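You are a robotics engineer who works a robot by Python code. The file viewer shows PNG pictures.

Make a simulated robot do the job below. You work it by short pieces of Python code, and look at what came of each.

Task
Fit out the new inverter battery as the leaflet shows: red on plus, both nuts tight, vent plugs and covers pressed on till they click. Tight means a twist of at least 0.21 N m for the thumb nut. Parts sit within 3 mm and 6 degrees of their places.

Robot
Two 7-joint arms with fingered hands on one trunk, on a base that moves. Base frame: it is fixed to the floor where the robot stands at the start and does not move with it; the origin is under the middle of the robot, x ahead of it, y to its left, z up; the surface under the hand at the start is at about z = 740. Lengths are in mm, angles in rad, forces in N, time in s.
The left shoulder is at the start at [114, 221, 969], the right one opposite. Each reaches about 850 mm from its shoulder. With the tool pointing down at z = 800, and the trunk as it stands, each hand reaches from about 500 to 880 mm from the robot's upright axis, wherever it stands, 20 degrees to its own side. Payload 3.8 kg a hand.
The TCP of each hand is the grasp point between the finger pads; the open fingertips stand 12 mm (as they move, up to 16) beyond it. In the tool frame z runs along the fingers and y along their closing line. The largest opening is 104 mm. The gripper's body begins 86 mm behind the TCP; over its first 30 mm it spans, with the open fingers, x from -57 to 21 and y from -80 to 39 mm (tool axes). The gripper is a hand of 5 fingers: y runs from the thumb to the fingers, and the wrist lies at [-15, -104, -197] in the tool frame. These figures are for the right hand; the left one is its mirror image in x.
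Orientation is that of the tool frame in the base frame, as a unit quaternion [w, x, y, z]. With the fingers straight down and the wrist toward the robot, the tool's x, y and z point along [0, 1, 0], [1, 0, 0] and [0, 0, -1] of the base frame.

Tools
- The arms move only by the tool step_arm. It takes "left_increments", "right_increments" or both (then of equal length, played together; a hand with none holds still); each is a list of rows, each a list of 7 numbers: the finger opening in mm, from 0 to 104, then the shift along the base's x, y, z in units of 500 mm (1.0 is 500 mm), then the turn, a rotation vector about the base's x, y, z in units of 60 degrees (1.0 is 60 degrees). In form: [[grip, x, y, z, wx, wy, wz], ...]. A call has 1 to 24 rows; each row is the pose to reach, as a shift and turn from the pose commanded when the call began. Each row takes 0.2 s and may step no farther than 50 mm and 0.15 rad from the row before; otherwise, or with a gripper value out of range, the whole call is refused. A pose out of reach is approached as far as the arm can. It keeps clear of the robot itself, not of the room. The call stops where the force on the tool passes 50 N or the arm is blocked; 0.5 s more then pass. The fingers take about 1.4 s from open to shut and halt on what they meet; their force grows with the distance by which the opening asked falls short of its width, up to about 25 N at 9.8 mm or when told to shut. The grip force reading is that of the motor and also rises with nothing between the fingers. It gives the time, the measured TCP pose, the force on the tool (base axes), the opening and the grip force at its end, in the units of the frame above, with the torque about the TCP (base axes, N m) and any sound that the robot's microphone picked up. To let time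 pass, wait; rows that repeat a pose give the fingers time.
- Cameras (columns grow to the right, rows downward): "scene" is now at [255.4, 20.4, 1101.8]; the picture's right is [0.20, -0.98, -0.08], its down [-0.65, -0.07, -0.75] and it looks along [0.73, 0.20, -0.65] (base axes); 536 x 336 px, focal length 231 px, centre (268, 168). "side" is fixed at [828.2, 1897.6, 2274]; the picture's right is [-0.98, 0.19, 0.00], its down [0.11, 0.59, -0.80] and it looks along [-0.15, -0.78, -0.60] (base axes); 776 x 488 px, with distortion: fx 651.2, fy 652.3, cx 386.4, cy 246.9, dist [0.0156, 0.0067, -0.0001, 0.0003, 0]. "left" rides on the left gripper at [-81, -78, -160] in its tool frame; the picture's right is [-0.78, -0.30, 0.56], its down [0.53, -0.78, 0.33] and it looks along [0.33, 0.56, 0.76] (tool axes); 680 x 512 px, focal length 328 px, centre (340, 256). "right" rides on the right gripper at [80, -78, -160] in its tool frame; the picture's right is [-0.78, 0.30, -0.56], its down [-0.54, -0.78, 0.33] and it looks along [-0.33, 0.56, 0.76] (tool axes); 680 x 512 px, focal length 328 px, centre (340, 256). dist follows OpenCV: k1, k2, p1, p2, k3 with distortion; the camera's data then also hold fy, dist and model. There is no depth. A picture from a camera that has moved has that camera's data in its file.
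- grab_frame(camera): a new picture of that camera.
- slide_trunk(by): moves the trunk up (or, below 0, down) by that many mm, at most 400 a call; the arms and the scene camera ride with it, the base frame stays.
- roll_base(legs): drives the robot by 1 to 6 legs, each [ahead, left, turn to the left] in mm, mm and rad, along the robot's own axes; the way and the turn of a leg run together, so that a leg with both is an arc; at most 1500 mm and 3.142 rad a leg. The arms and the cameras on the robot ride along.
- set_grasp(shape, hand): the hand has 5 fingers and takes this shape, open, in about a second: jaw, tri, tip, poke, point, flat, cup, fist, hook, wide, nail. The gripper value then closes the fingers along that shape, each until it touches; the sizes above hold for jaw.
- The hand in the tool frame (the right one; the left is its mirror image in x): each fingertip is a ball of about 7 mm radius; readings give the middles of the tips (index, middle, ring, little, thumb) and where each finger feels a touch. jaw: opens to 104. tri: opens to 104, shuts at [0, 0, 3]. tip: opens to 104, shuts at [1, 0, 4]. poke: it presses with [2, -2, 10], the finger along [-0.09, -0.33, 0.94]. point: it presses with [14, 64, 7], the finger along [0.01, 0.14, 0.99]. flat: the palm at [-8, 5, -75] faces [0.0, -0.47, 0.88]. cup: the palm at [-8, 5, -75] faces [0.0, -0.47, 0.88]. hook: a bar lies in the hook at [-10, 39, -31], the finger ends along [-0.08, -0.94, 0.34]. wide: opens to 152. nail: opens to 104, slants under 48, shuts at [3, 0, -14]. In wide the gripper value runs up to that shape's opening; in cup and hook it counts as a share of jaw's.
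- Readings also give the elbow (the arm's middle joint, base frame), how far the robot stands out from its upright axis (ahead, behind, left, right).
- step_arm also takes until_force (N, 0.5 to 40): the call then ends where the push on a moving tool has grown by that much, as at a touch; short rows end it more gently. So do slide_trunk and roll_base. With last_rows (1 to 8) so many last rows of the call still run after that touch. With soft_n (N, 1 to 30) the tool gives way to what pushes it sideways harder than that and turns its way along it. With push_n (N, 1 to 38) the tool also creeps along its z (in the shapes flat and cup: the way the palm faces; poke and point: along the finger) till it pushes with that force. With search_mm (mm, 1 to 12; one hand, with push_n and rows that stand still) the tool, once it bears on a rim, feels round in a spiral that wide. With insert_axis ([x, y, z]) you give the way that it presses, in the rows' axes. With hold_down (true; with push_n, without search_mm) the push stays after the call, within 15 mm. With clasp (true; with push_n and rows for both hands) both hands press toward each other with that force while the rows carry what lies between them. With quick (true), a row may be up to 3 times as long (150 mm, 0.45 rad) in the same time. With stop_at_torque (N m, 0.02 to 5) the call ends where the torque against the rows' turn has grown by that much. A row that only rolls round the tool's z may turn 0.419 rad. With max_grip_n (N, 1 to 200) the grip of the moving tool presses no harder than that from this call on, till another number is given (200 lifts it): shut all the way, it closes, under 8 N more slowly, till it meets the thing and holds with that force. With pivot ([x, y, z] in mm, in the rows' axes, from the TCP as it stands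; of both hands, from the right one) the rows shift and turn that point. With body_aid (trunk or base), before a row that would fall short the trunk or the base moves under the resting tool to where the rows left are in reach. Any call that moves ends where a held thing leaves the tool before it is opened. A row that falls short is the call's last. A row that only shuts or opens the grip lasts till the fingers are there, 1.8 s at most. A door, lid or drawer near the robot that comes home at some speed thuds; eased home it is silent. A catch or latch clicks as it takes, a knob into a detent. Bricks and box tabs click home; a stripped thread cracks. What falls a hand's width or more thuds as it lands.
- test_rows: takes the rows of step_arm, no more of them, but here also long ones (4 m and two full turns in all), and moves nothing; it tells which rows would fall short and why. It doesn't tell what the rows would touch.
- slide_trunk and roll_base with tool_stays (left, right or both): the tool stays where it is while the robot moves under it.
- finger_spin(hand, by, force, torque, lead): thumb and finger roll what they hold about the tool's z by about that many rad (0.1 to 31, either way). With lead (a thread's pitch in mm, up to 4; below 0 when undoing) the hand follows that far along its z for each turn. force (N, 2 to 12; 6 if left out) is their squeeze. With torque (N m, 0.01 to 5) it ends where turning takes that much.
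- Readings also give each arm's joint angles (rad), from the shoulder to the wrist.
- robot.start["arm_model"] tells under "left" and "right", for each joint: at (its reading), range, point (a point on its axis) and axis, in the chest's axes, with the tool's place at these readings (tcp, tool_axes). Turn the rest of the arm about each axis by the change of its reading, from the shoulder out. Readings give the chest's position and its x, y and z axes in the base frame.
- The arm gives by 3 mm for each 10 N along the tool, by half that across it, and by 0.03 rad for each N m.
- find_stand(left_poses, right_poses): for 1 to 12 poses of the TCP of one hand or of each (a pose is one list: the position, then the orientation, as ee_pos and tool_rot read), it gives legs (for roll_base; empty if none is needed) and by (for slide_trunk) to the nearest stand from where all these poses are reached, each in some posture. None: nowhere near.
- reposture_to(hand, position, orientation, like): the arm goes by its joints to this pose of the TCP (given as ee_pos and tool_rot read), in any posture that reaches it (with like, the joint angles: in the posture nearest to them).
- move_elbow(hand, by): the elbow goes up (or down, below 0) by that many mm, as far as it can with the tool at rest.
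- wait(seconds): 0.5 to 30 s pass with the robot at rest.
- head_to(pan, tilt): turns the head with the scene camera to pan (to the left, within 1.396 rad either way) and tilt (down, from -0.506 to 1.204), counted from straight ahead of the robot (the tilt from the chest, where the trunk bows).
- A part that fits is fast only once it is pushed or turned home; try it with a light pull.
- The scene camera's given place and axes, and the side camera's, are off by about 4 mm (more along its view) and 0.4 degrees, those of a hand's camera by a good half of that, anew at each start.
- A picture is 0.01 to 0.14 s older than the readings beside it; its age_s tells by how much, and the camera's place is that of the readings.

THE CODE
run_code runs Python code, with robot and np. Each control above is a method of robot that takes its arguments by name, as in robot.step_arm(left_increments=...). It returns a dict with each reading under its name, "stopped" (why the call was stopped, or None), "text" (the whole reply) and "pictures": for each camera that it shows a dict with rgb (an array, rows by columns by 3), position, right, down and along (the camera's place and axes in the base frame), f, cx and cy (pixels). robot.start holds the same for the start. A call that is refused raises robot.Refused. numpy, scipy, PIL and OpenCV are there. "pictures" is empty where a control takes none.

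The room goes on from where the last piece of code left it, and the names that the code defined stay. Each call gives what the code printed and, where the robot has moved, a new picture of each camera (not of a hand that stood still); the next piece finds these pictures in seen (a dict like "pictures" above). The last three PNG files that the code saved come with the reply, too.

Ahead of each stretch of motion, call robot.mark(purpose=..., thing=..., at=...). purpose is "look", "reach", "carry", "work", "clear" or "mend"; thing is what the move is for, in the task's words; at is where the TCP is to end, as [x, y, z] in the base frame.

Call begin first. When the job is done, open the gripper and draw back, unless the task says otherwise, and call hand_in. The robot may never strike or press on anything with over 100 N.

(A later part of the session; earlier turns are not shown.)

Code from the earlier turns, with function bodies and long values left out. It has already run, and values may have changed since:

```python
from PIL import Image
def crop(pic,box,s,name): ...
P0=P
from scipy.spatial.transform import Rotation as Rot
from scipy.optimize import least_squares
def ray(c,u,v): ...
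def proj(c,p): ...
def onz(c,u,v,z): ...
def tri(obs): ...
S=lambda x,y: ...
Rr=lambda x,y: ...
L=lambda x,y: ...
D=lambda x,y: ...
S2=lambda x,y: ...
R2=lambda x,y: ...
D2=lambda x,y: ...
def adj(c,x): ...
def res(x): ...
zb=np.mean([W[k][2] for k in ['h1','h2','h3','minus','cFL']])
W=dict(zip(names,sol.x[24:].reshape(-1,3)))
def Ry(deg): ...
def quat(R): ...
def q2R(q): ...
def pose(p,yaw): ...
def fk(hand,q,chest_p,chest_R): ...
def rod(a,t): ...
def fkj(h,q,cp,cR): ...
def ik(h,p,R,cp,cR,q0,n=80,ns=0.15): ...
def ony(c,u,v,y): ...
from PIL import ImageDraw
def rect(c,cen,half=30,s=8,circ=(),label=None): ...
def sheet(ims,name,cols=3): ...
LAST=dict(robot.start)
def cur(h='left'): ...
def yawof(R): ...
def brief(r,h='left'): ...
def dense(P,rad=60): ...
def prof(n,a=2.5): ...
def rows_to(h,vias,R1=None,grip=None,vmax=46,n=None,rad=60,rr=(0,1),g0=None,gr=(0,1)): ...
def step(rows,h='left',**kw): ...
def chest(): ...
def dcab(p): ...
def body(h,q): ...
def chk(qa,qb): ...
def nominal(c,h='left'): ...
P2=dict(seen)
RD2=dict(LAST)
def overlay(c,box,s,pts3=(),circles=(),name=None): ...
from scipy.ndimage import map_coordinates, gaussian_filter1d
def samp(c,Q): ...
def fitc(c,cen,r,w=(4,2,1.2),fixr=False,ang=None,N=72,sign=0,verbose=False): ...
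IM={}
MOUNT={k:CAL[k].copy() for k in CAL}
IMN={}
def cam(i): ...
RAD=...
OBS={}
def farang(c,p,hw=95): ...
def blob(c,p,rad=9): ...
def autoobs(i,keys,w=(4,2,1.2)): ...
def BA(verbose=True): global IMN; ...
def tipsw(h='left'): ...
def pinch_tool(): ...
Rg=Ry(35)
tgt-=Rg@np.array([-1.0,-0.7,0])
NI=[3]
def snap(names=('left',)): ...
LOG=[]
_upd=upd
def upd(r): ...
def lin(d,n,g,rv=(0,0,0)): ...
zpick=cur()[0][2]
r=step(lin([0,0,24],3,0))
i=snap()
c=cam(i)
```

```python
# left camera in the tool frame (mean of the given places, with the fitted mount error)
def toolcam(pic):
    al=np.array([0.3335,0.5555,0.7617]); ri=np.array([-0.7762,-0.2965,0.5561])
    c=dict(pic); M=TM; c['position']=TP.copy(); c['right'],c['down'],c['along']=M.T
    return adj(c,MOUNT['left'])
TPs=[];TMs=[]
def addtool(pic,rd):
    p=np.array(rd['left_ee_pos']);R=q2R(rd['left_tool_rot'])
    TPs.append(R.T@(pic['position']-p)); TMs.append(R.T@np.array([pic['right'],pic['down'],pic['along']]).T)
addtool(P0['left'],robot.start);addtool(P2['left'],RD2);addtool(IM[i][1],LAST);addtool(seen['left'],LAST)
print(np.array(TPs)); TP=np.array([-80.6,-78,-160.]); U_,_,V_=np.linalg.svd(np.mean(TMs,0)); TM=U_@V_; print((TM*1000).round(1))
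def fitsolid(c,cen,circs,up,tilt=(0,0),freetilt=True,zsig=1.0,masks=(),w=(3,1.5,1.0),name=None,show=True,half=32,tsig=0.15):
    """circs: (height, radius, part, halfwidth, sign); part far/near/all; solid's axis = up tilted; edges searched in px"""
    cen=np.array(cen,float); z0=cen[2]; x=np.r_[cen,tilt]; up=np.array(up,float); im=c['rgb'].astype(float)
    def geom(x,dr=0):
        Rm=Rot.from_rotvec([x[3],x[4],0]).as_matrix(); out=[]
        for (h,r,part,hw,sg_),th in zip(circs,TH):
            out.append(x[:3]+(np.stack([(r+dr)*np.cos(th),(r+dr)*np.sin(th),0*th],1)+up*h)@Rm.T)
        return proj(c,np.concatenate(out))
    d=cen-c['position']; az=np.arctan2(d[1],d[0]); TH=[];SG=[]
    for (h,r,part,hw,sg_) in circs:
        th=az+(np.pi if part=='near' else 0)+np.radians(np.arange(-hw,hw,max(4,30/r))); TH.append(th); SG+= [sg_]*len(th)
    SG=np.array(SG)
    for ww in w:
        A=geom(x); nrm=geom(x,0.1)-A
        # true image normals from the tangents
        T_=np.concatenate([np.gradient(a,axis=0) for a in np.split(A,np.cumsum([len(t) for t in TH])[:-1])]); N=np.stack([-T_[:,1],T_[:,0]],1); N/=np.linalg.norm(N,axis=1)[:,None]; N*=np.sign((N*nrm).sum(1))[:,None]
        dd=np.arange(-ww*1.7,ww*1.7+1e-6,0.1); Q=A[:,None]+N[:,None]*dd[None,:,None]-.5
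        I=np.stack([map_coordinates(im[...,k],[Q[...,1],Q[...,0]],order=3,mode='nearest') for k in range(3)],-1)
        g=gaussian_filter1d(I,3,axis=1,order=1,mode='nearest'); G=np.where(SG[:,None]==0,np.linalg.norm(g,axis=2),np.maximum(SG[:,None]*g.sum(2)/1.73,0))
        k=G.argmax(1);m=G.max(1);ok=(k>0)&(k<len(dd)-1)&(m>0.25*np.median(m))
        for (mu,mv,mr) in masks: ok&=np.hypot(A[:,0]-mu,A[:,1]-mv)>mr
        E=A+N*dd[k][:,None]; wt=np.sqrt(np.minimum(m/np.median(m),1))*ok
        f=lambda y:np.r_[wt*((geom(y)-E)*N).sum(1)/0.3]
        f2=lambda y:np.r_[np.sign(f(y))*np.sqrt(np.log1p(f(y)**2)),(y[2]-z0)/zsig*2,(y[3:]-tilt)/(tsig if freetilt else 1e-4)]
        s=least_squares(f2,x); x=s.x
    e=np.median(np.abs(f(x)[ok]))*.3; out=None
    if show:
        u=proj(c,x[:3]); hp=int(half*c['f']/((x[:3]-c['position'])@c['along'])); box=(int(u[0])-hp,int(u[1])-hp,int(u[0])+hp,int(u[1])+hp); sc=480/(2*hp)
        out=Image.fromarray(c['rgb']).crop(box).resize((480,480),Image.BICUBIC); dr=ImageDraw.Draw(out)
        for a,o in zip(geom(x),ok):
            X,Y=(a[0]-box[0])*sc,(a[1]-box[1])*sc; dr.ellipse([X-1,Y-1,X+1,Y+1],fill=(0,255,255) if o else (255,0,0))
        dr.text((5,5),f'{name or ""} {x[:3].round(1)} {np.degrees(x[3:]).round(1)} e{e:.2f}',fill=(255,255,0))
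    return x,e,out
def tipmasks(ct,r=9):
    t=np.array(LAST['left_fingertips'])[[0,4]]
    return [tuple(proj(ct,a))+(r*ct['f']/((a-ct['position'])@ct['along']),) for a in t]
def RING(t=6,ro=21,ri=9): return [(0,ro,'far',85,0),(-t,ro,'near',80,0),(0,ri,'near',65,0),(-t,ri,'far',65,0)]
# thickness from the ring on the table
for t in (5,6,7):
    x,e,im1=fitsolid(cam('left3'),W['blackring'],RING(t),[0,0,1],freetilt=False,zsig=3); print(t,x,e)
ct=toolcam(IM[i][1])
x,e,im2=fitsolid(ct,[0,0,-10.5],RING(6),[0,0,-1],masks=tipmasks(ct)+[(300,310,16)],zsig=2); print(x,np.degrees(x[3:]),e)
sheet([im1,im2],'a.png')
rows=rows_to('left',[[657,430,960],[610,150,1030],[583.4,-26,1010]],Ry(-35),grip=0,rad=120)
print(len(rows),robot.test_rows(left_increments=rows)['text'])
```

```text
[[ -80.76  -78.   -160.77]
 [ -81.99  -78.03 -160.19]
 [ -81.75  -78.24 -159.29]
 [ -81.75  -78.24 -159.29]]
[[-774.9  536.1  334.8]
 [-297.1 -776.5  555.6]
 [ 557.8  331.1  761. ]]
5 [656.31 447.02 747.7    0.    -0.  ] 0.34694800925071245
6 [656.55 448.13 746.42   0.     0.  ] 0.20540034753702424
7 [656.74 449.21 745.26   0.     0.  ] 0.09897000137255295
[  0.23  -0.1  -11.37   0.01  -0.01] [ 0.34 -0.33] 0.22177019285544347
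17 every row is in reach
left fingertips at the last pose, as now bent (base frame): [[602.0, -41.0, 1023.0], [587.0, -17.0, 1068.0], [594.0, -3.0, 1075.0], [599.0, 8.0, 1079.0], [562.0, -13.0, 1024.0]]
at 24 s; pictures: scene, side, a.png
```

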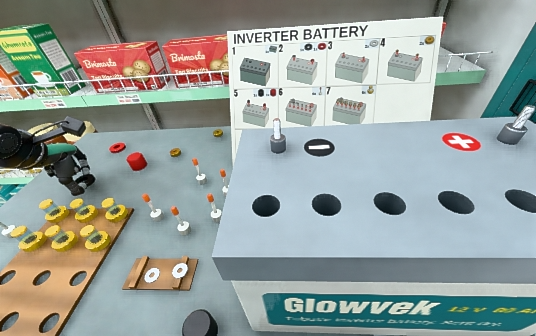

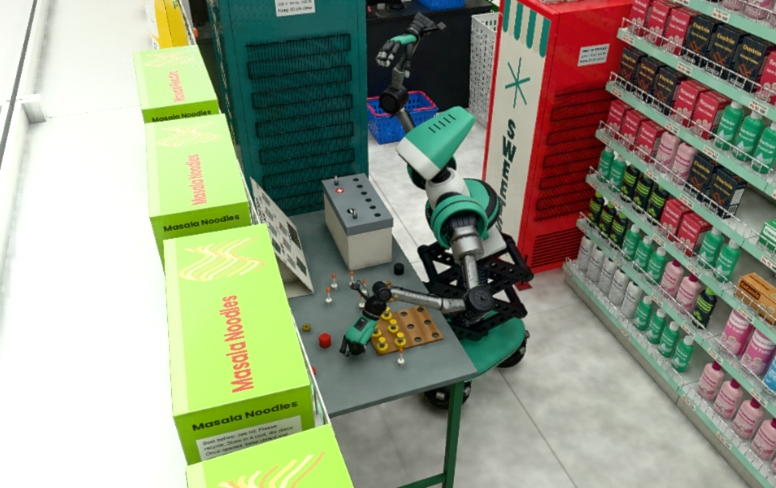

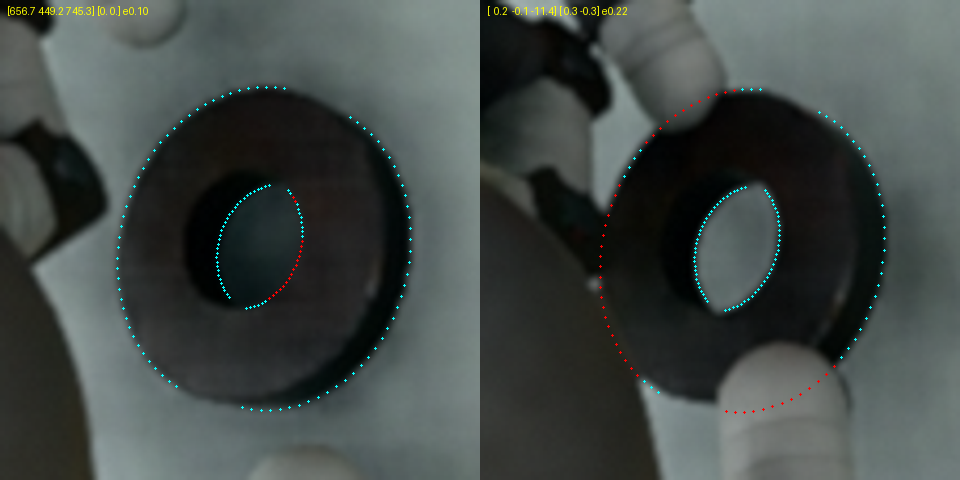

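```python
TP=np.array([-81.1,-78.05,-159.9])
r=step(rows_to('left',[[657,430,960],[610,150,1030],[583.4,-26,995]],Ry(-35),grip=0,rad=120)); print(r['left_joint angles'],r['left_elbow'])
i,j=snap(('left','scene'))
crop(IM[i][1],(260,200,500,440),4,'a.png'); crop(IM[j][1],(220,60,380,230),5,'b.png')
```

```text
t=27.5 stop=None p=[583.6 -26.9 994.7] yaw=-35.0 tilt=[ 0.11 -0.2 ] F=[-0.7, -0.2, 0.1] T=[0.0, -0.01, 0.01] open=34.0 gf=6.1
    {'left_touch': [[-2.0, 18.6, -14.3], None, None, None, [-2.1, -19.5, -12.8]], "left joints allow a turn about the tool's z of": [1.745, -1.047]}
[0.117, 2.393, 0.895, 2.105, 2.192, -0.923, 0.49] [311.3, 310.4, 1186.9]
at 28 s; pictures: scene, left, side, a.png, b.png
```

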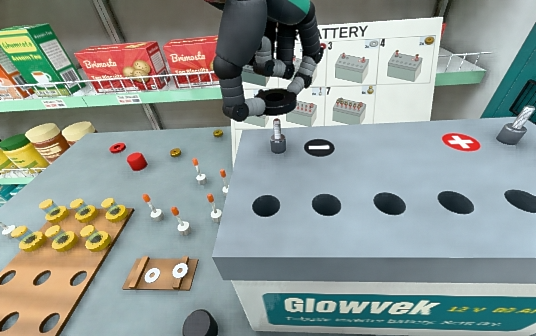

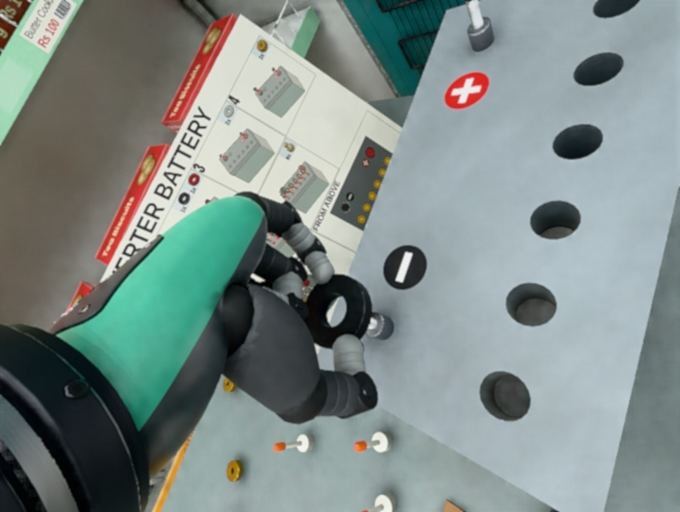

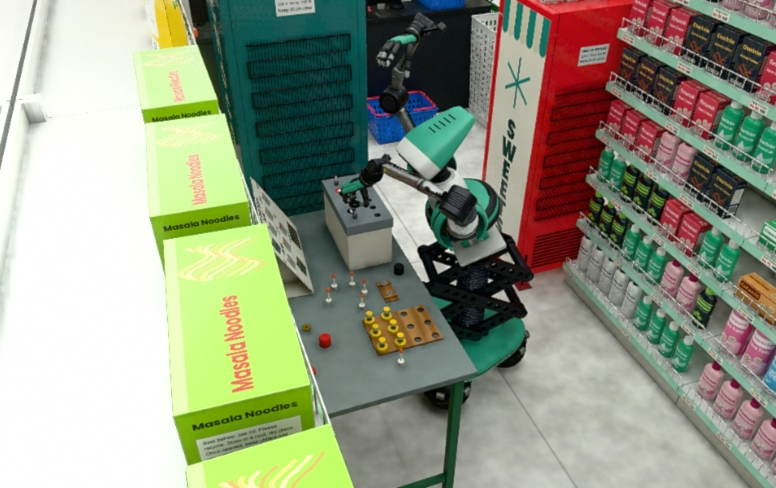

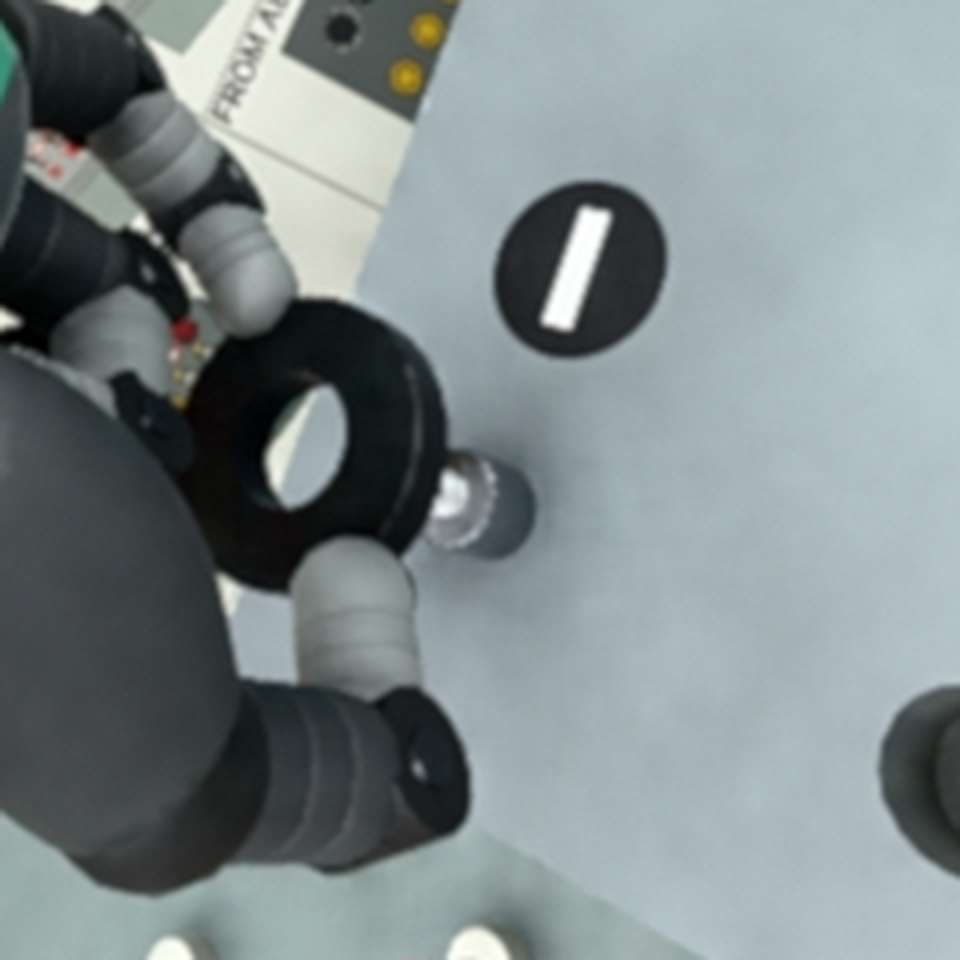

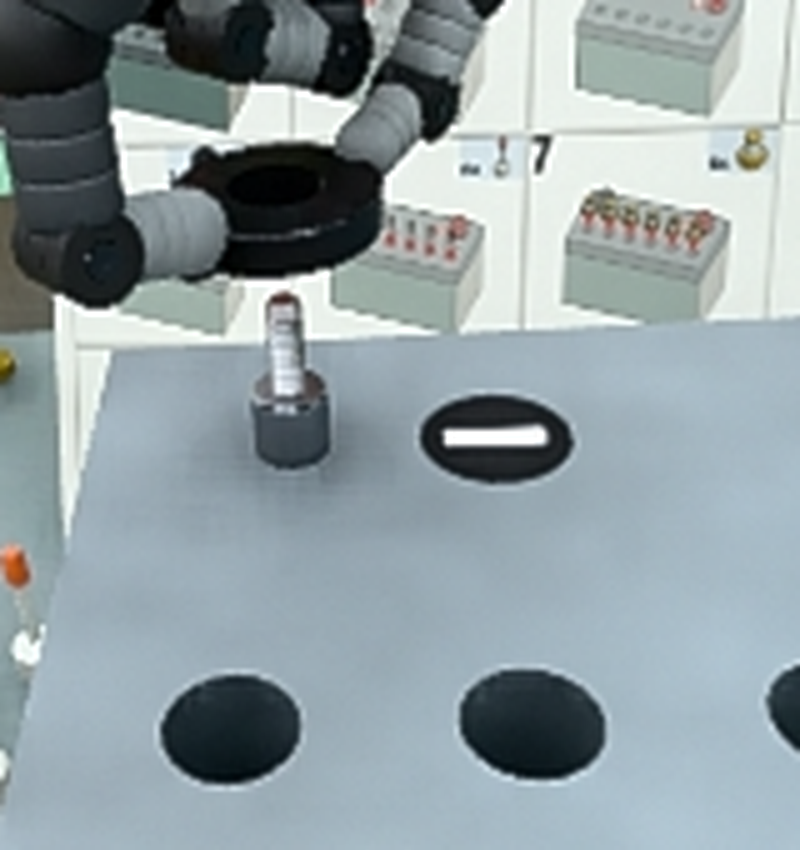

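```python
ims=autoobs(i,['h1','h2','h3','h4','h5','minus','plus','f4','f5','nutA'])+autoobs(j,['h1','h2','h3','h4','minus','plus'])
ims+=autoobs('left3',['redring','redcover'])
OBS[('left3','blackring')]=tuple(proj(cam('left3'),fitsolid(cam('left3'),W['blackring'],RING(7),[0,0,1],freetilt=False)[0][:3]))+(0.25,)
s=BA()
zb=W['h1'][2]; W['nbase']=np.array([583.4,-26,zb]); W['pbase']=np.array([623.5,-265.5,zb])
def nearang(c,p,hw=88):
    d=np.array(p)-c['position']; a=np.degrees(np.arctan2(d[1],d[0]))+180; return [(a-hw,a+hw)]
ims=[]
for k,ii in (('nbase',[i,j,'scene1','scene0','right0','right1']),('pbase',[i,j,'scene1','right1'])):
    for q in ii:
        c=cam(q); ce,r_,e=fitc(c,W[k],8,w=(3,1.5,1),fixr=True,ang=nearang(c,W[k],100),sign=1); print(k,q,ce,e, fitc(c,ce,8,w=(1,),ang=nearang(c,W[k],100),sign=1)[1])
        ims.append(rect(c,ce,20,7,[8],f'{q} {k}'))
sheet(ims,'a.png',5); print([ (k,W[k]) for k in ['h1','h2','h3','h4','h5','h6','minus','plus']])
```

```text
code21:10: RuntimeWarning: invalid value encountered in divide
  uv=np.array([(wv*(xx+.5)).sum(),(wv*(yy+.5)).sum()])/wv.sum()
Traceback (most recent call last):
  File "code27", line 5, in <module>
    s=BA()
  File "code21", line 58, in BA
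    s=least_squares(f,x0,loss='soft_l1',x_scale='jac',max_nfev=25)
ValueError: Residuals are not finite in the initial point.
at 28 s; pictures: none, as the robot has not moved
```

```python
for k in list(OBS):
    if not np.all(np.isfinite(OBS[k])): print('drop',k); del OBS[k]
print({k:proj(cam(i),W[k]) for k in ['f1','f2','f3','f4','f5','nutA','nutB']})
for k in ['f4','f5','nutA']: OBS.pop((i,k),None)
s=BA()
zb=W['h1'][2]; W['nbase']=np.array([583.4,-26,zb]); W['pbase']=np.array([623.5,-265.5,zb])
def nearang(c,p,hw=88):
    d=np.array(p)-c['position']; a=np.degrees(np.arctan2(d[1],d[0]))+180; return [(a-hw,a+hw)]
im_b=ims; ims=[]
for k,ii in (('nbase',[i,j,'scene1','scene0','right0','right1']),('pbase',[i,j,'scene1','right1'])):
    for q in ii:
        c=cam(q); ce,r_,e=fitc(c,W[k],8,w=(3,1.5,1),fixr=True,ang=nearang(c,W[k],100),sign=1); print(k,q,ce,round(e,2), round(fitc(c,ce,8,w=(1,),ang=nearang(c,W[k],100),sign=1)[1],2))
        ims.append(rect(c,ce,20,7,[8],f'{q} {k}'))
sheet(ims,'a.png',5); sheet(im_b,'b.png',7); print([ (k,W[k]) for k in ['h1','h2','h3','h4','h5','h6','minus','plus']])
```

```text
drop ('left5', 'f4')
{'f1': array([318.12, 563.13]), 'f2': array([363.64, 517.95]), 'f3': array([360.91, 446.58]), 'f4': array([321.89, 408.67]), 'f5': array([279.97, 447.28]), 'nutA': array([233.07, 471.44]), 'nutB': array([228.69, 383.87])}
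cost 24.1 357
scene [-0.89  0.96  0.94] [-0.11 -0.05  0.18]
right [ 0.85 -1.23 -4.82] [ 0.03 -0.02  0.05]
left [1.08 1.2  1.83] [-0.1  -0.14  0.08]
side [-0.77  0.08 -1.06] [ 0.05 -0.13 -0.05]
  left0 [ 0.36 -0.2   0.13] [ 0.01  0.01 -0.01]
  side0 [-0.04  0.   -0.05] [ 0.   -0.01 -0.  ]
  scene1 [-0.06  0.07  0.06] [-0.    0.01  0.01]
  right1 [-0.04  0.18  0.13] [-0.04  0.01 -0.  ]
  left1 [-0.28  0.03  0.37] [ 0.01 -0.07  0.04]
  left2 [-0.1   0.3  -0.21] [-0.03  0.02  0.  ]
  left3 [0.27 0.12 0.16] [0.01 0.01 0.03]
  left5 [-0.1  -0.11 -0.27] [-0.03 -0.01 -0.04]
  scene5 [-0.1  -0.    0.16] [-0.02  0.01  0.  ]
nbase left5 [584.13 -26.52 943.29] 0.11 8.52
nbase scene5 [583.82 -26.73 943.29] 0.14 8.47
nbase scene1 [583.81 -26.68 943.29] 0.13 8.4
nbase scene0 [583.99 -26.43 943.29] 0.18 8.29
nbase right0 [584.39 -26.24 943.29] 0.09 8.23
nbase right1 [584.11 -26.06 943.29] 0.07 8.42
pbase left5 [ 622.23 -262.91  943.29] 0.18 8.37
pbase scene5 [ 621.68 -262.76  943.29] 0.31 8.54
pbase scene1 [ 621.66 -262.75  943.29] 0.25 8.44
pbase right1 [ 621.97 -263.08  943.29] 0.08 7.82
[('h1', array([502.  , -29.57, 943.29])), ('h2', array([510.19, -80.85, 943.3 ])), ('h3', array([ 518.38, -132.15,  943.29])), ('h4', array([ 526.59, -183.46,  943.27])), ('h5', array([ 534.8 , -234.72,  943.31])), ('h6', array([ 542.99, -286.07,  943.31])), ('minus', array([591.82, -71.62, 943.39])), ('plus', array([ 615.4 , -218.65,  943.36]))]
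at 28 s; pictures: a.png, b.png
```

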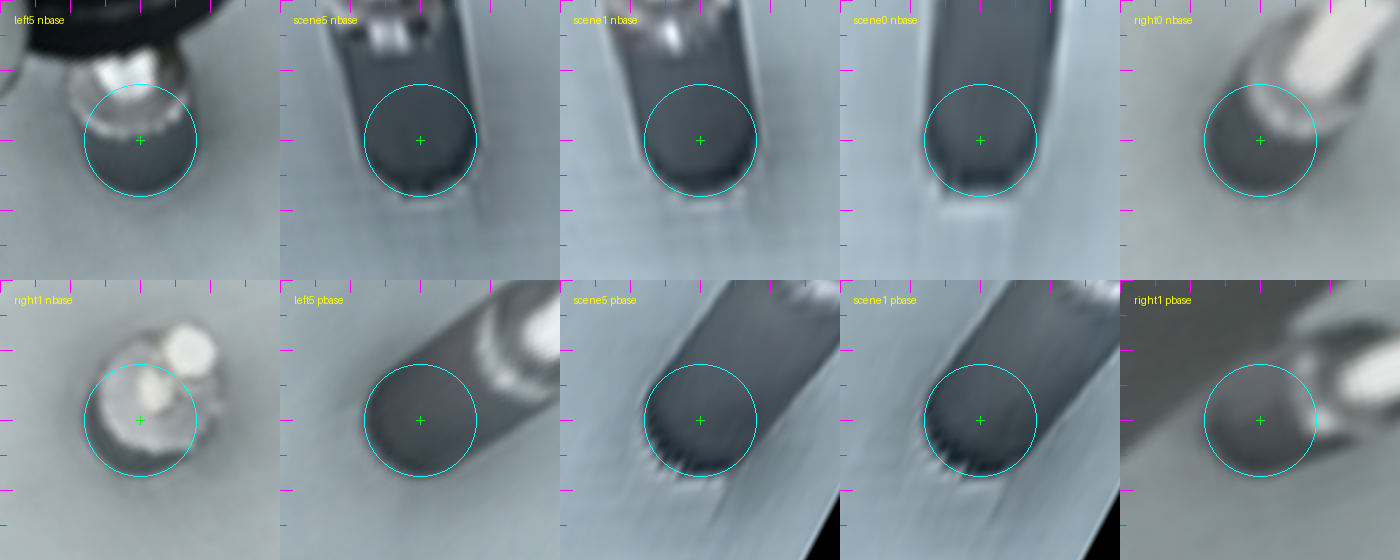

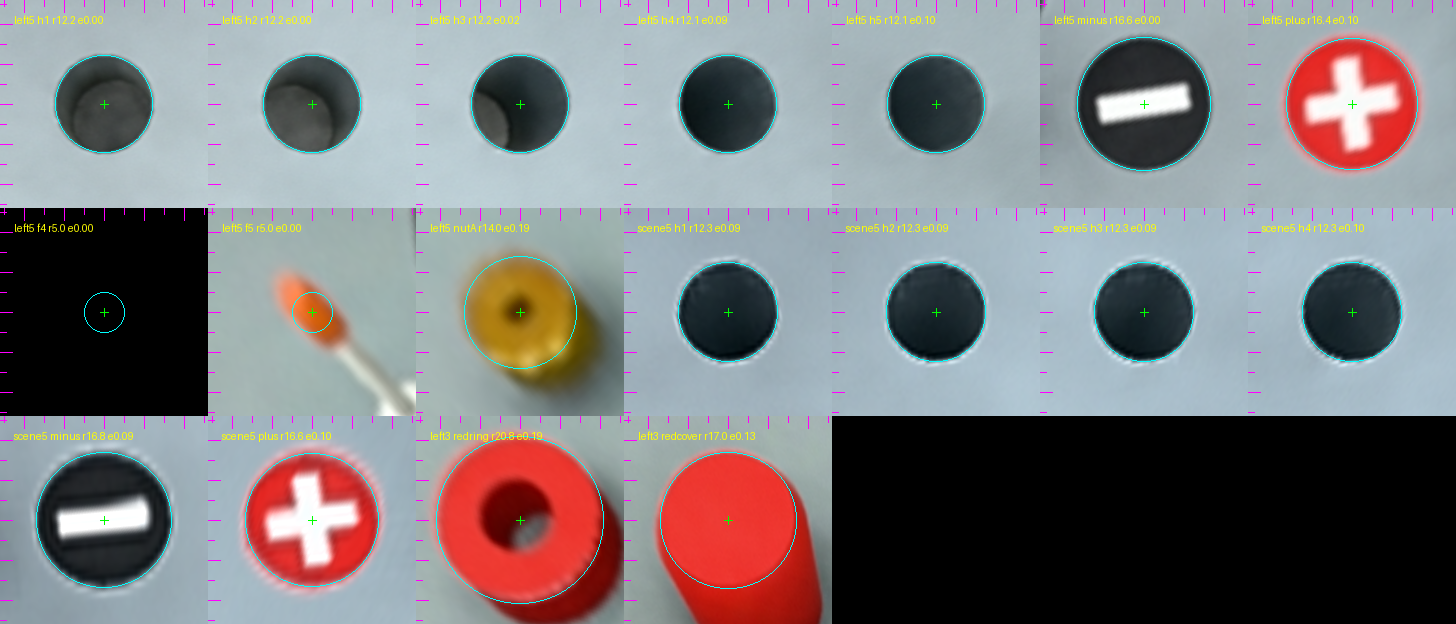

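```python
for k,ii in (('nbase',[i,j,'scene0','right0','right1']),('pbase',[i,j,'right1'])):
    cs=[]
    for q in ii:
        c=cam(q); ce,r_,e=fitc(c,W[k],8.45,w=(3,1.5,1),fixr=True,ang=nearang(c,W[k],100),sign=1); cs.append(ce)
    W[k]=np.mean(cs,0); print(k,W[k],np.std(cs,0))
RAD.update(minus=16.6,plus=16.5,**{f'h{k}':12.2 for k in range(1,7)})
def inview(c,p,m=14):
    u=proj(c,p); H,Wd=c['rgb'].shape[:2]; return m<u[0]<Wd-m and m<u[1]<H-m and (np.array(p)-c['position'])@c['along']>0
def locate(i,keys,verbose=True,emax=0.2):
    k,c0=IM[i]; IMN.setdefault(i,np.zeros(6)); ob=[]
    for ps in range(2):
        c=cam(i); ob=[]
        for n in keys:
            if not inview(c,W[n]): continue
            ce,r_,e=fitc(c,W[n],RAD[n],w=(4,2,1.2) if ps==0 else (1.5,1))
            if e<emax and abs(r_-RAD[n])<0.45 and np.linalg.norm(ce-W[n])<(4 if ps==0 else 1): ob.append((n,proj(c,ce)))
        if not ob: print('no marks',i); return cam(i)
        X=np.array([W[n] for n,_ in ob]);Uv=np.array([u for _,u in ob])
        f=lambda x:np.r_[((proj(adj(c0,MOUNT[k]+x),X)-Uv)/0.15).ravel(),x[:3]/0.8,x[3:]/0.0012]
        s=least_squares(f,IMN[i],loss='soft_l1',x_scale='jac'); IMN[i]=s.x
    if verbose: print(i,[n for n,_ in ob],'rms px',round(float(np.std(s.fun[:-6])*.15),2),'corr',s.x[:3],np.degrees(s.x[3:]))
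    return cam(i)
def toolfrom(c):
    ct=toolcam(c); M=np.array([c['right'],c['down'],c['along']]).T; Mt=np.array([ct['right'],ct['down'],ct['along']]).T
    R=M@Mt.T; return c['position']-R@ct['position'],R
MARKS=['h1','h2','h3','h4','h5','h6','minus','plus']
def worldmasks(c,p,R,r=9):
    t=np.array(LAST['left_fingertips'])[[0,4]]@R.T+p
    return [tuple(proj(c,a))+(r*c['f']/((a-c['position'])@c['along']),) for a in t]
cl=locate(i,MARKS); cs=locate(j,MARKS); p,R=toolfrom(cl); print('tcp',p,cur()[0])
g=p+R@[0,0,-11.4]
x1,e1,a=fitsolid(cl,g,RING(7,21,9.2),[0,0,1],masks=worldmasks(cl,p,R)+[(300,310,16)],zsig=2)
x2,e2,b=fitsolid(cs,g,[(0,21,'far',85,0),(-7,21,'near',85,0),(0,9.2,'far',170,0)],[0,0,1],masks=worldmasks(cs,p,R,10),zsig=2,freetilt=False)
print(x1,x2); ctr=tri([(cl,*proj(cl,x1[:3])),(cs,*proj(cs,x2[:3]))]); print(ctr,R.T@(ctr[0]-p)); sheet([a,b],'a.png')
```

```text
nbase [584.58 -26.54 943.29] [0.14 0.09 0.  ]
pbase [ 622.35 -263.31  943.29] [0.15 0.11 0.  ]
left5 ['h1', 'h2', 'h3', 'h4', 'h5', 'minus', 'plus'] rms px 0.03 corr [-0.1  -0.11 -0.27] [-0.03 -0.01 -0.04]
scene5 ['h1', 'h2', 'h3', 'h4', 'minus', 'plus'] rms px 0.03 corr [-0.09  0.01  0.15] [-0.02  0.01  0.  ]
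tcp [583.43 -26.09 993.64] [583.6 -26.9 994.7]
[ 585.02  -26.16 1003.57    0.01   -0.02] [ 577.56  -27.14 1008.65    0.     -0.  ]
(array([ 582.91,  -26.28, 1006.25]), [0.3, 0.3]) [ -0.45  -0.3  -12.6 ]
at 28 s; pictures: a.png
```

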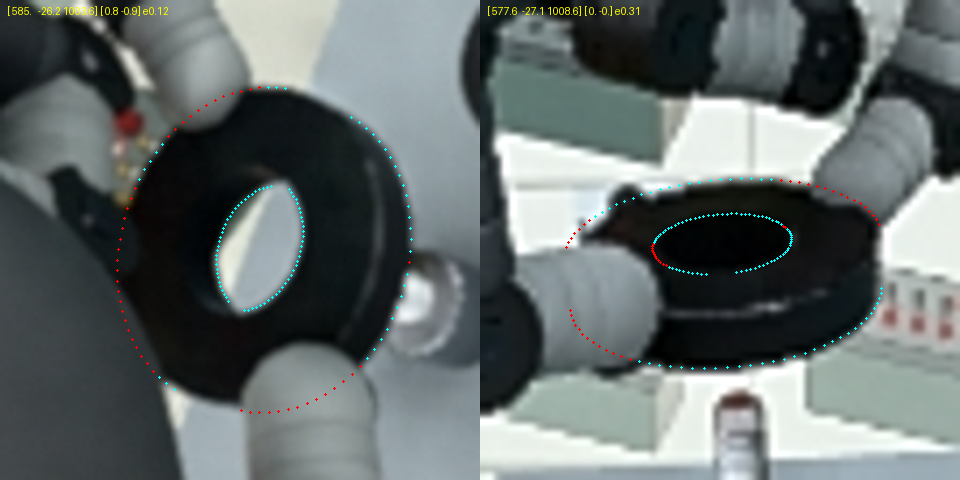

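```python
r=step(rows_to('left',[cur()[0]+[1.5,-0.25,-10],cur()[0]+[1.5,-0.25,-32]],None,grip=0,vmax=12,rad=5))
r=step(lin([0,0,-26],8,0),until_force=2.5)
i,j=snap(('left','scene')); cl=locate(i,MARKS); print(toolfrom(cl)[0])
crop(IM[i][1],(260,200,500,440),4,'a.png'); crop(IM[j][1],(220,60,380,230),5,'b.png')
```

```text
t=28.8 stop=None p=[585.6 -25.8 963.1] yaw=-34.9 tilt=[-0.2  -0.11] F=[-0.2, 0.7, -0.9] T=[0.0, 0.02, 0.02] open=34.0 gf=5.6
    {'left_touch': [[-2.2, 19.0, -14.1], None, None, None, [-2.3, -20.4, -13.2]], "left joints allow a turn about the tool's z of": [1.92, -1.047]}
t=31.1 stop=stopped in row 8 (left hand): the force on the tool changed by as much as was asked; the commanded pose now lies on the row's line, as far along as the tool got p=[585.6 -26.9 938.9] yaw=-34.9 tilt=[-0.26 -0.  ] F=[1.1, 1.7, 0.5] T=[-0.07, 0.03, 0.04] open=34.1 gf=4.3
    {'left_touch': [[-1.4, 18.6, -12.3], [2.4, 0.1, -39.1], None, None, [-2.5, -19.9, -13.5]], "left joints allow a turn about the tool's z of": [1.92, -1.047], 'stopped in row 8 (left hand)': "the force on the tool changed by as much as was asked; the commanded pose now lies on the row's line, as far along as the tool got"}
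left6 ['h1', 'h2', 'h3', 'h4', 'minus', 'plus'] rms px 0.06 corr [ 0.32  0.58 -0.57] [ 0.02  0.02 -0.04]
[584.69 -25.23 939.7 ]
at 31 s; pictures: scene, left, side, a.png, b.png
```

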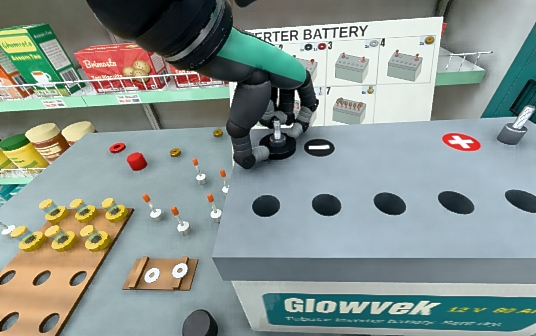

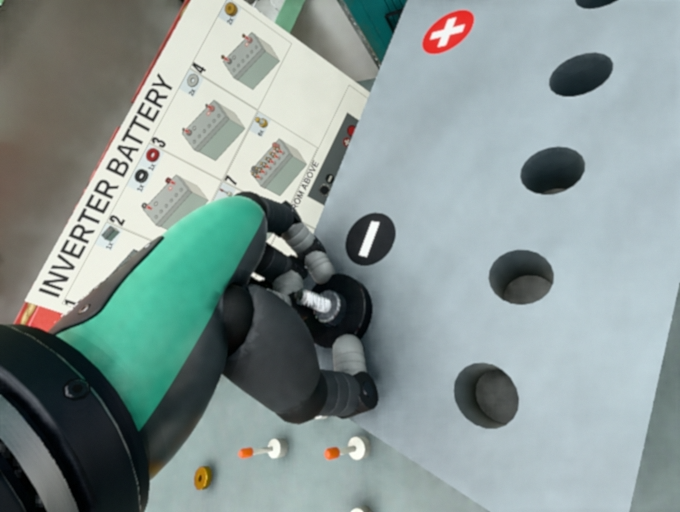

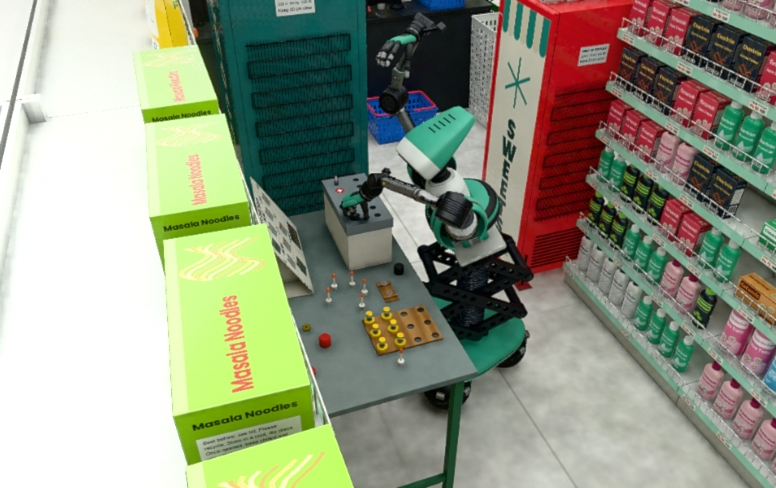

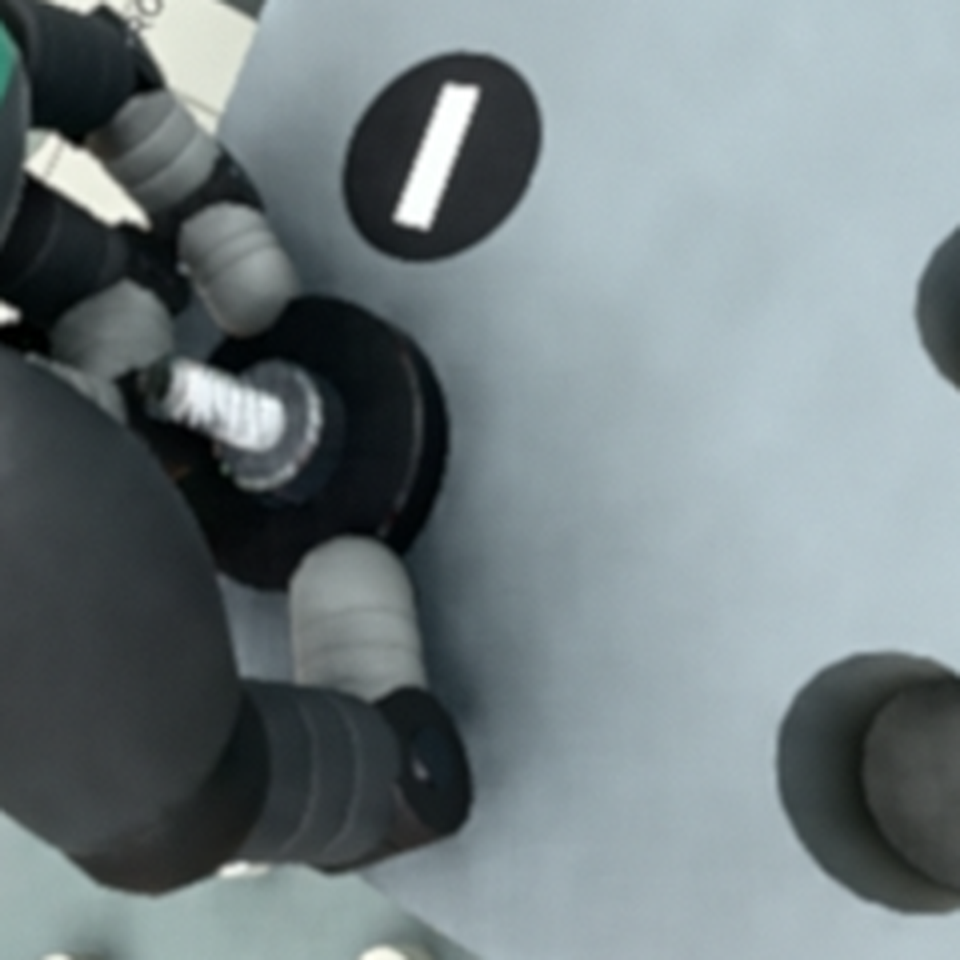

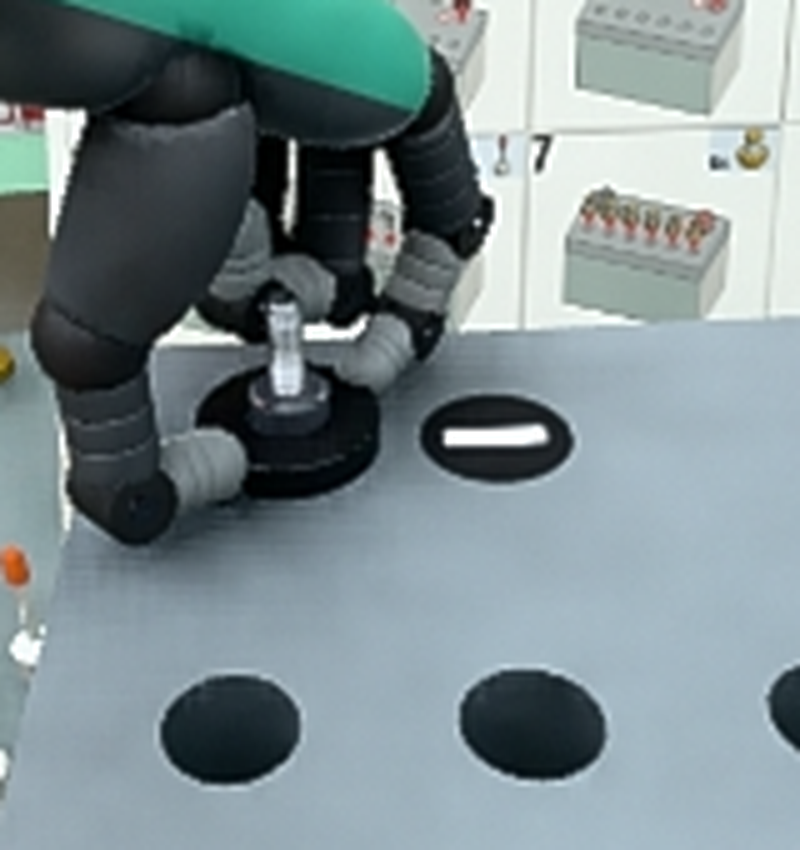

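```python
robot.mark(purpose='clear',thing='black ring',at=[585,-26,1010])
r=step(lin([0,0,0],1,48)); print(r['left_fingertips'])
def gg(rows,g0,g1,a,b):
    for k,row in enumerate(rows): row[0]=float(g0+(g1-g0)*np.clip((k+1-a)/(b-a),0,1))
    return rows
robot.mark(purpose='reach',thing='red ring',at=[810,492,736])
p=cur()[0]
rows=rows_to('left',[p+[0,0,85],[680,200,1000],[800,480,880],[809.9,492.4,775]],Ry(30),grip=48,rad=90,rr=(0.1,0.95))
rows=gg(rows,48,54,3,4)
print(len(rows),robot.test_rows(left_increments=rows)['text'][:300])
r=step(rows); print(r['left_joint angles'],r['left_elbow'],r['left_fingertips'])
i=snap(); c=cam(i); x,e,a=fitsolid(c,W['redring'],RING(7,21,9.2),[0,0,1],freetilt=False,zsig=0.5); print(x,e,toolfrom(c)[0]); a.save('a.png')
```

```text
t=32.7 stop=None p=[585.6 -27.2 939.1] yaw=-34.8 tilt=[-0.26 -0.  ] F=[-0.1, 0.5, 0.6] T=[-0.01, -0.02, 0.02] open=48.1 gf=0.1
    {'left_mean force': [0.51, 0.87, 0.42], 'right_mean force': [-0.1, 0.08, -0.17], "left joints allow a turn about the tool's z of": [1.92, -1.047]}
[[-1.3, 31.0, -13.9], [8.6, -2.5, -44.3], [24.6, -7.0, -55.0], [36.8, -8.6, -64.1], [-1.1, -32.1, -14.4]]
18 every row is in reach
left fingertips at the last pose, as now bent (base frame): [[836.0, 509.0, 790.0], [802.0, 500.0, 820.0], [791.0, 512.0, 832.0], [784.0, 522.0, 840.0], [782.0, 477.0, 790.0]]
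t=36.7 stop=None p=[808.4 494.9 776. ] yaw=29.9 tilt=[0.31 0.08] F=[0.3, 0.0, -0.8] T=[-0.03, -0.02, 0.04] open=53.8 gf=0.0
    {"left joints allow a turn about the tool's z of": [0.698, -1.047]}
[-0.648, 2.19, 0.536, 0.969, 1.888, -0.705, 0.449] [401.9, 353.1, 1044.3] [[-0.7, 33.9, -9.9], [8.6, -4.2, -46.8], [24.3, -6.9, -54.8], [36.3, -7.9, -62.4], [0.5, -35.4, -9.9]]
[812.02 495.24 746.35  -0.     0.  ] 0.4980383168135838 [807.75 495.28 775.54]
at 37 s; pictures: scene, left, side, a.png
```

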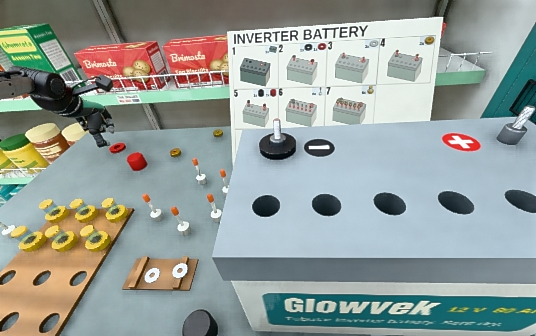

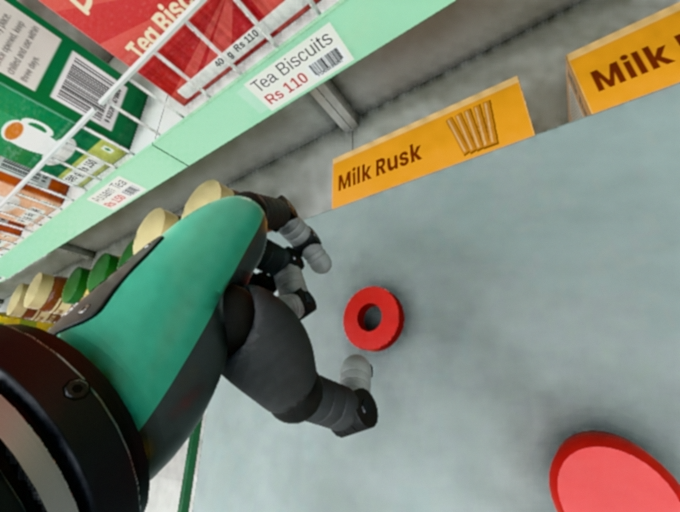

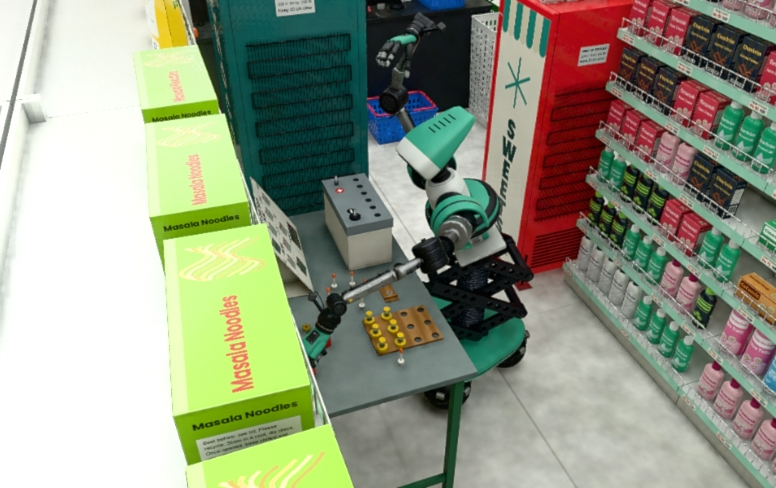

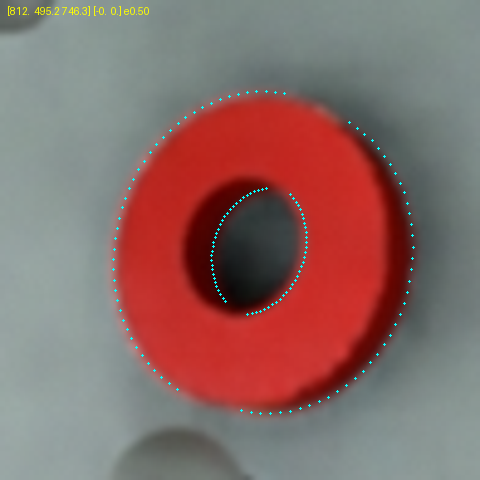

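```python
def rel_down(dxy,dz,grip,g0=None,vmax=22,**kw):
    p=cur()[0]; d=np.array([dxy[0],dxy[1],0.])
    return step(rows_to('left',[p+d+[0,0,dz*0.45],p+d+[0,0,dz]],None,grip=grip,g0=g0,vmax=vmax,rad=abs(dz)*.4),**kw)
p,R=toolfrom(c); ring=onz(c,*proj(c,x[:3]),747.0); d=ring-R@[-1,-0.6,0]-p; print(d)
r=rel_down(d[:2],737.5-(p[2]+cur()[0][2])/2,48)
r=step(lin([0,0,0],2,48),push_n=3)
r=step(lin([0,0,0],3,0),push_n=3,max_grip_n=6); print(r['left_fingertips'])
zpick=cur()[0][2]
robot.mark(purpose='carry',thing='red ring',at=[622,-263,939])
r=step(lin([0,0,24],3,0))
i=snap(); ct=toolcam(IM[i][1])
x,e,a=fitsolid(ct,[-.5,-.3,-12.4],RING(7,20.6,9.4),[0,0,-1],masks=tipmasks(ct)+[(300,310,16)],zsig=0.5); print(x,np.degrees(x[3:]),e); a.save('a.png')
for yaw in (-45,-60):
    rows=rows_to('left',[[790,470,900],[640,100,1040],[622.3,-263.3,1040],[622.3,-263.3,995]],Ry(yaw),grip=0,rad=120,vmax=49)
    print(len(rows),robot.test_rows(left_increments=rows)['text'][:400])
```

```text
[  4.18   0.76 -28.54]
t=37.6 stop=None p=[813. 495. 736.] yaw=29.9 tilt=[0.41 0.03] F=[0.1, 0.6, -0.3] T=[0.02, 0.0, 0.01] open=51.0 gf=6.5
    {"left joints allow a turn about the tool's z of": [0.698, -0.873]}
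t=38.4 stop=None p=[813.2 495.  735.7] yaw=29.9 tilt=[0.41 0.03] F=[0.2, 0.1, 1.2] T=[-0.03, 0.0, -0.01] open=47.6 gf=0.1
    {'left_mean force': [-0.21, 0.39, 0.17], 'right_mean force': [0.19, -0.27, -0.2], "left joints allow a turn about the tool's z of": [0.698, -0.873]}
t=40.5 stop=None p=[814.2 496.1 733.9] yaw=30.0 tilt=[ 0.26 -0.02] F=[-0.4, 0.3, 1.8] T=[0.0, -0.06, 0.0] open=36.7 gf=6.2
    {'left_mean force': [-0.49, 0.1, 3.43], 'left_touch': [[-0.1, 22.1, -11.0], None, None, None, [-3.9, -21.2, -15.2]], 'right_mean force': [-0.22, 0.12, -0.03], "left joints allow a turn about the tool's z of": [0.524, -0.873]}
[[-2.1, 25.1, -14.1], [9.2, -3.0, -57.2], [24.6, -4.7, -63.9], [36.9, -6.1, -69.6], [-2.1, -26.5, -14.7]]
t=41.5 stop=None p=[813.1 493.7 756.4] yaw=30.0 tilt=[0.31 0.08] F=[-0.6, -0.5, -0.6] T=[-0.01, 0.01, -0.05] open=36.5 gf=3.1
    {'left_touch': [[-0.5, 20.1, -12.9], None, None, None, [-3.3, -21.3, -15.2]], "left joints allow a turn about the tool's z of": [0.698, -0.873]}
[ -0.46   0.89 -12.64   0.03  -0.03] [ 1.73 -1.47] 0.10345503942574524
22 left hand would fall short: row 17, 18, 19, 20, 21, 22 (row 17: joint 2 at its end (1 is at the shoulder); short by 9.0 mm and 0.017 rad; another posture of the arm reaches the last pose; with body_aid the robot looks for a place from which the rows are in reach)
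left fingertips at the last pose, as now bent (base frame): [[639.0, -281.0, 1008.0], [626.0, -253.0, 1049.0], [636.0, -240.0, 1056.0], 
22 left hand would fall short: row 18, 19, 20, 21, 22 (row 18: joint 2 at its end (1 is at the shoulder); short by 47.0 mm and 0.07 rad; another posture of the arm reaches the last pose; with body_aid the robot looks for a place from which the rows are in reach)
left fingertips at the last pose, as now bent (base frame): [[633.0, -285.0, 1008.0], [628.0, -254.0, 1049.0], [641.0, -244.0, 1056.0], [650
at 42 s; pictures: scene, left, side, a.png
```

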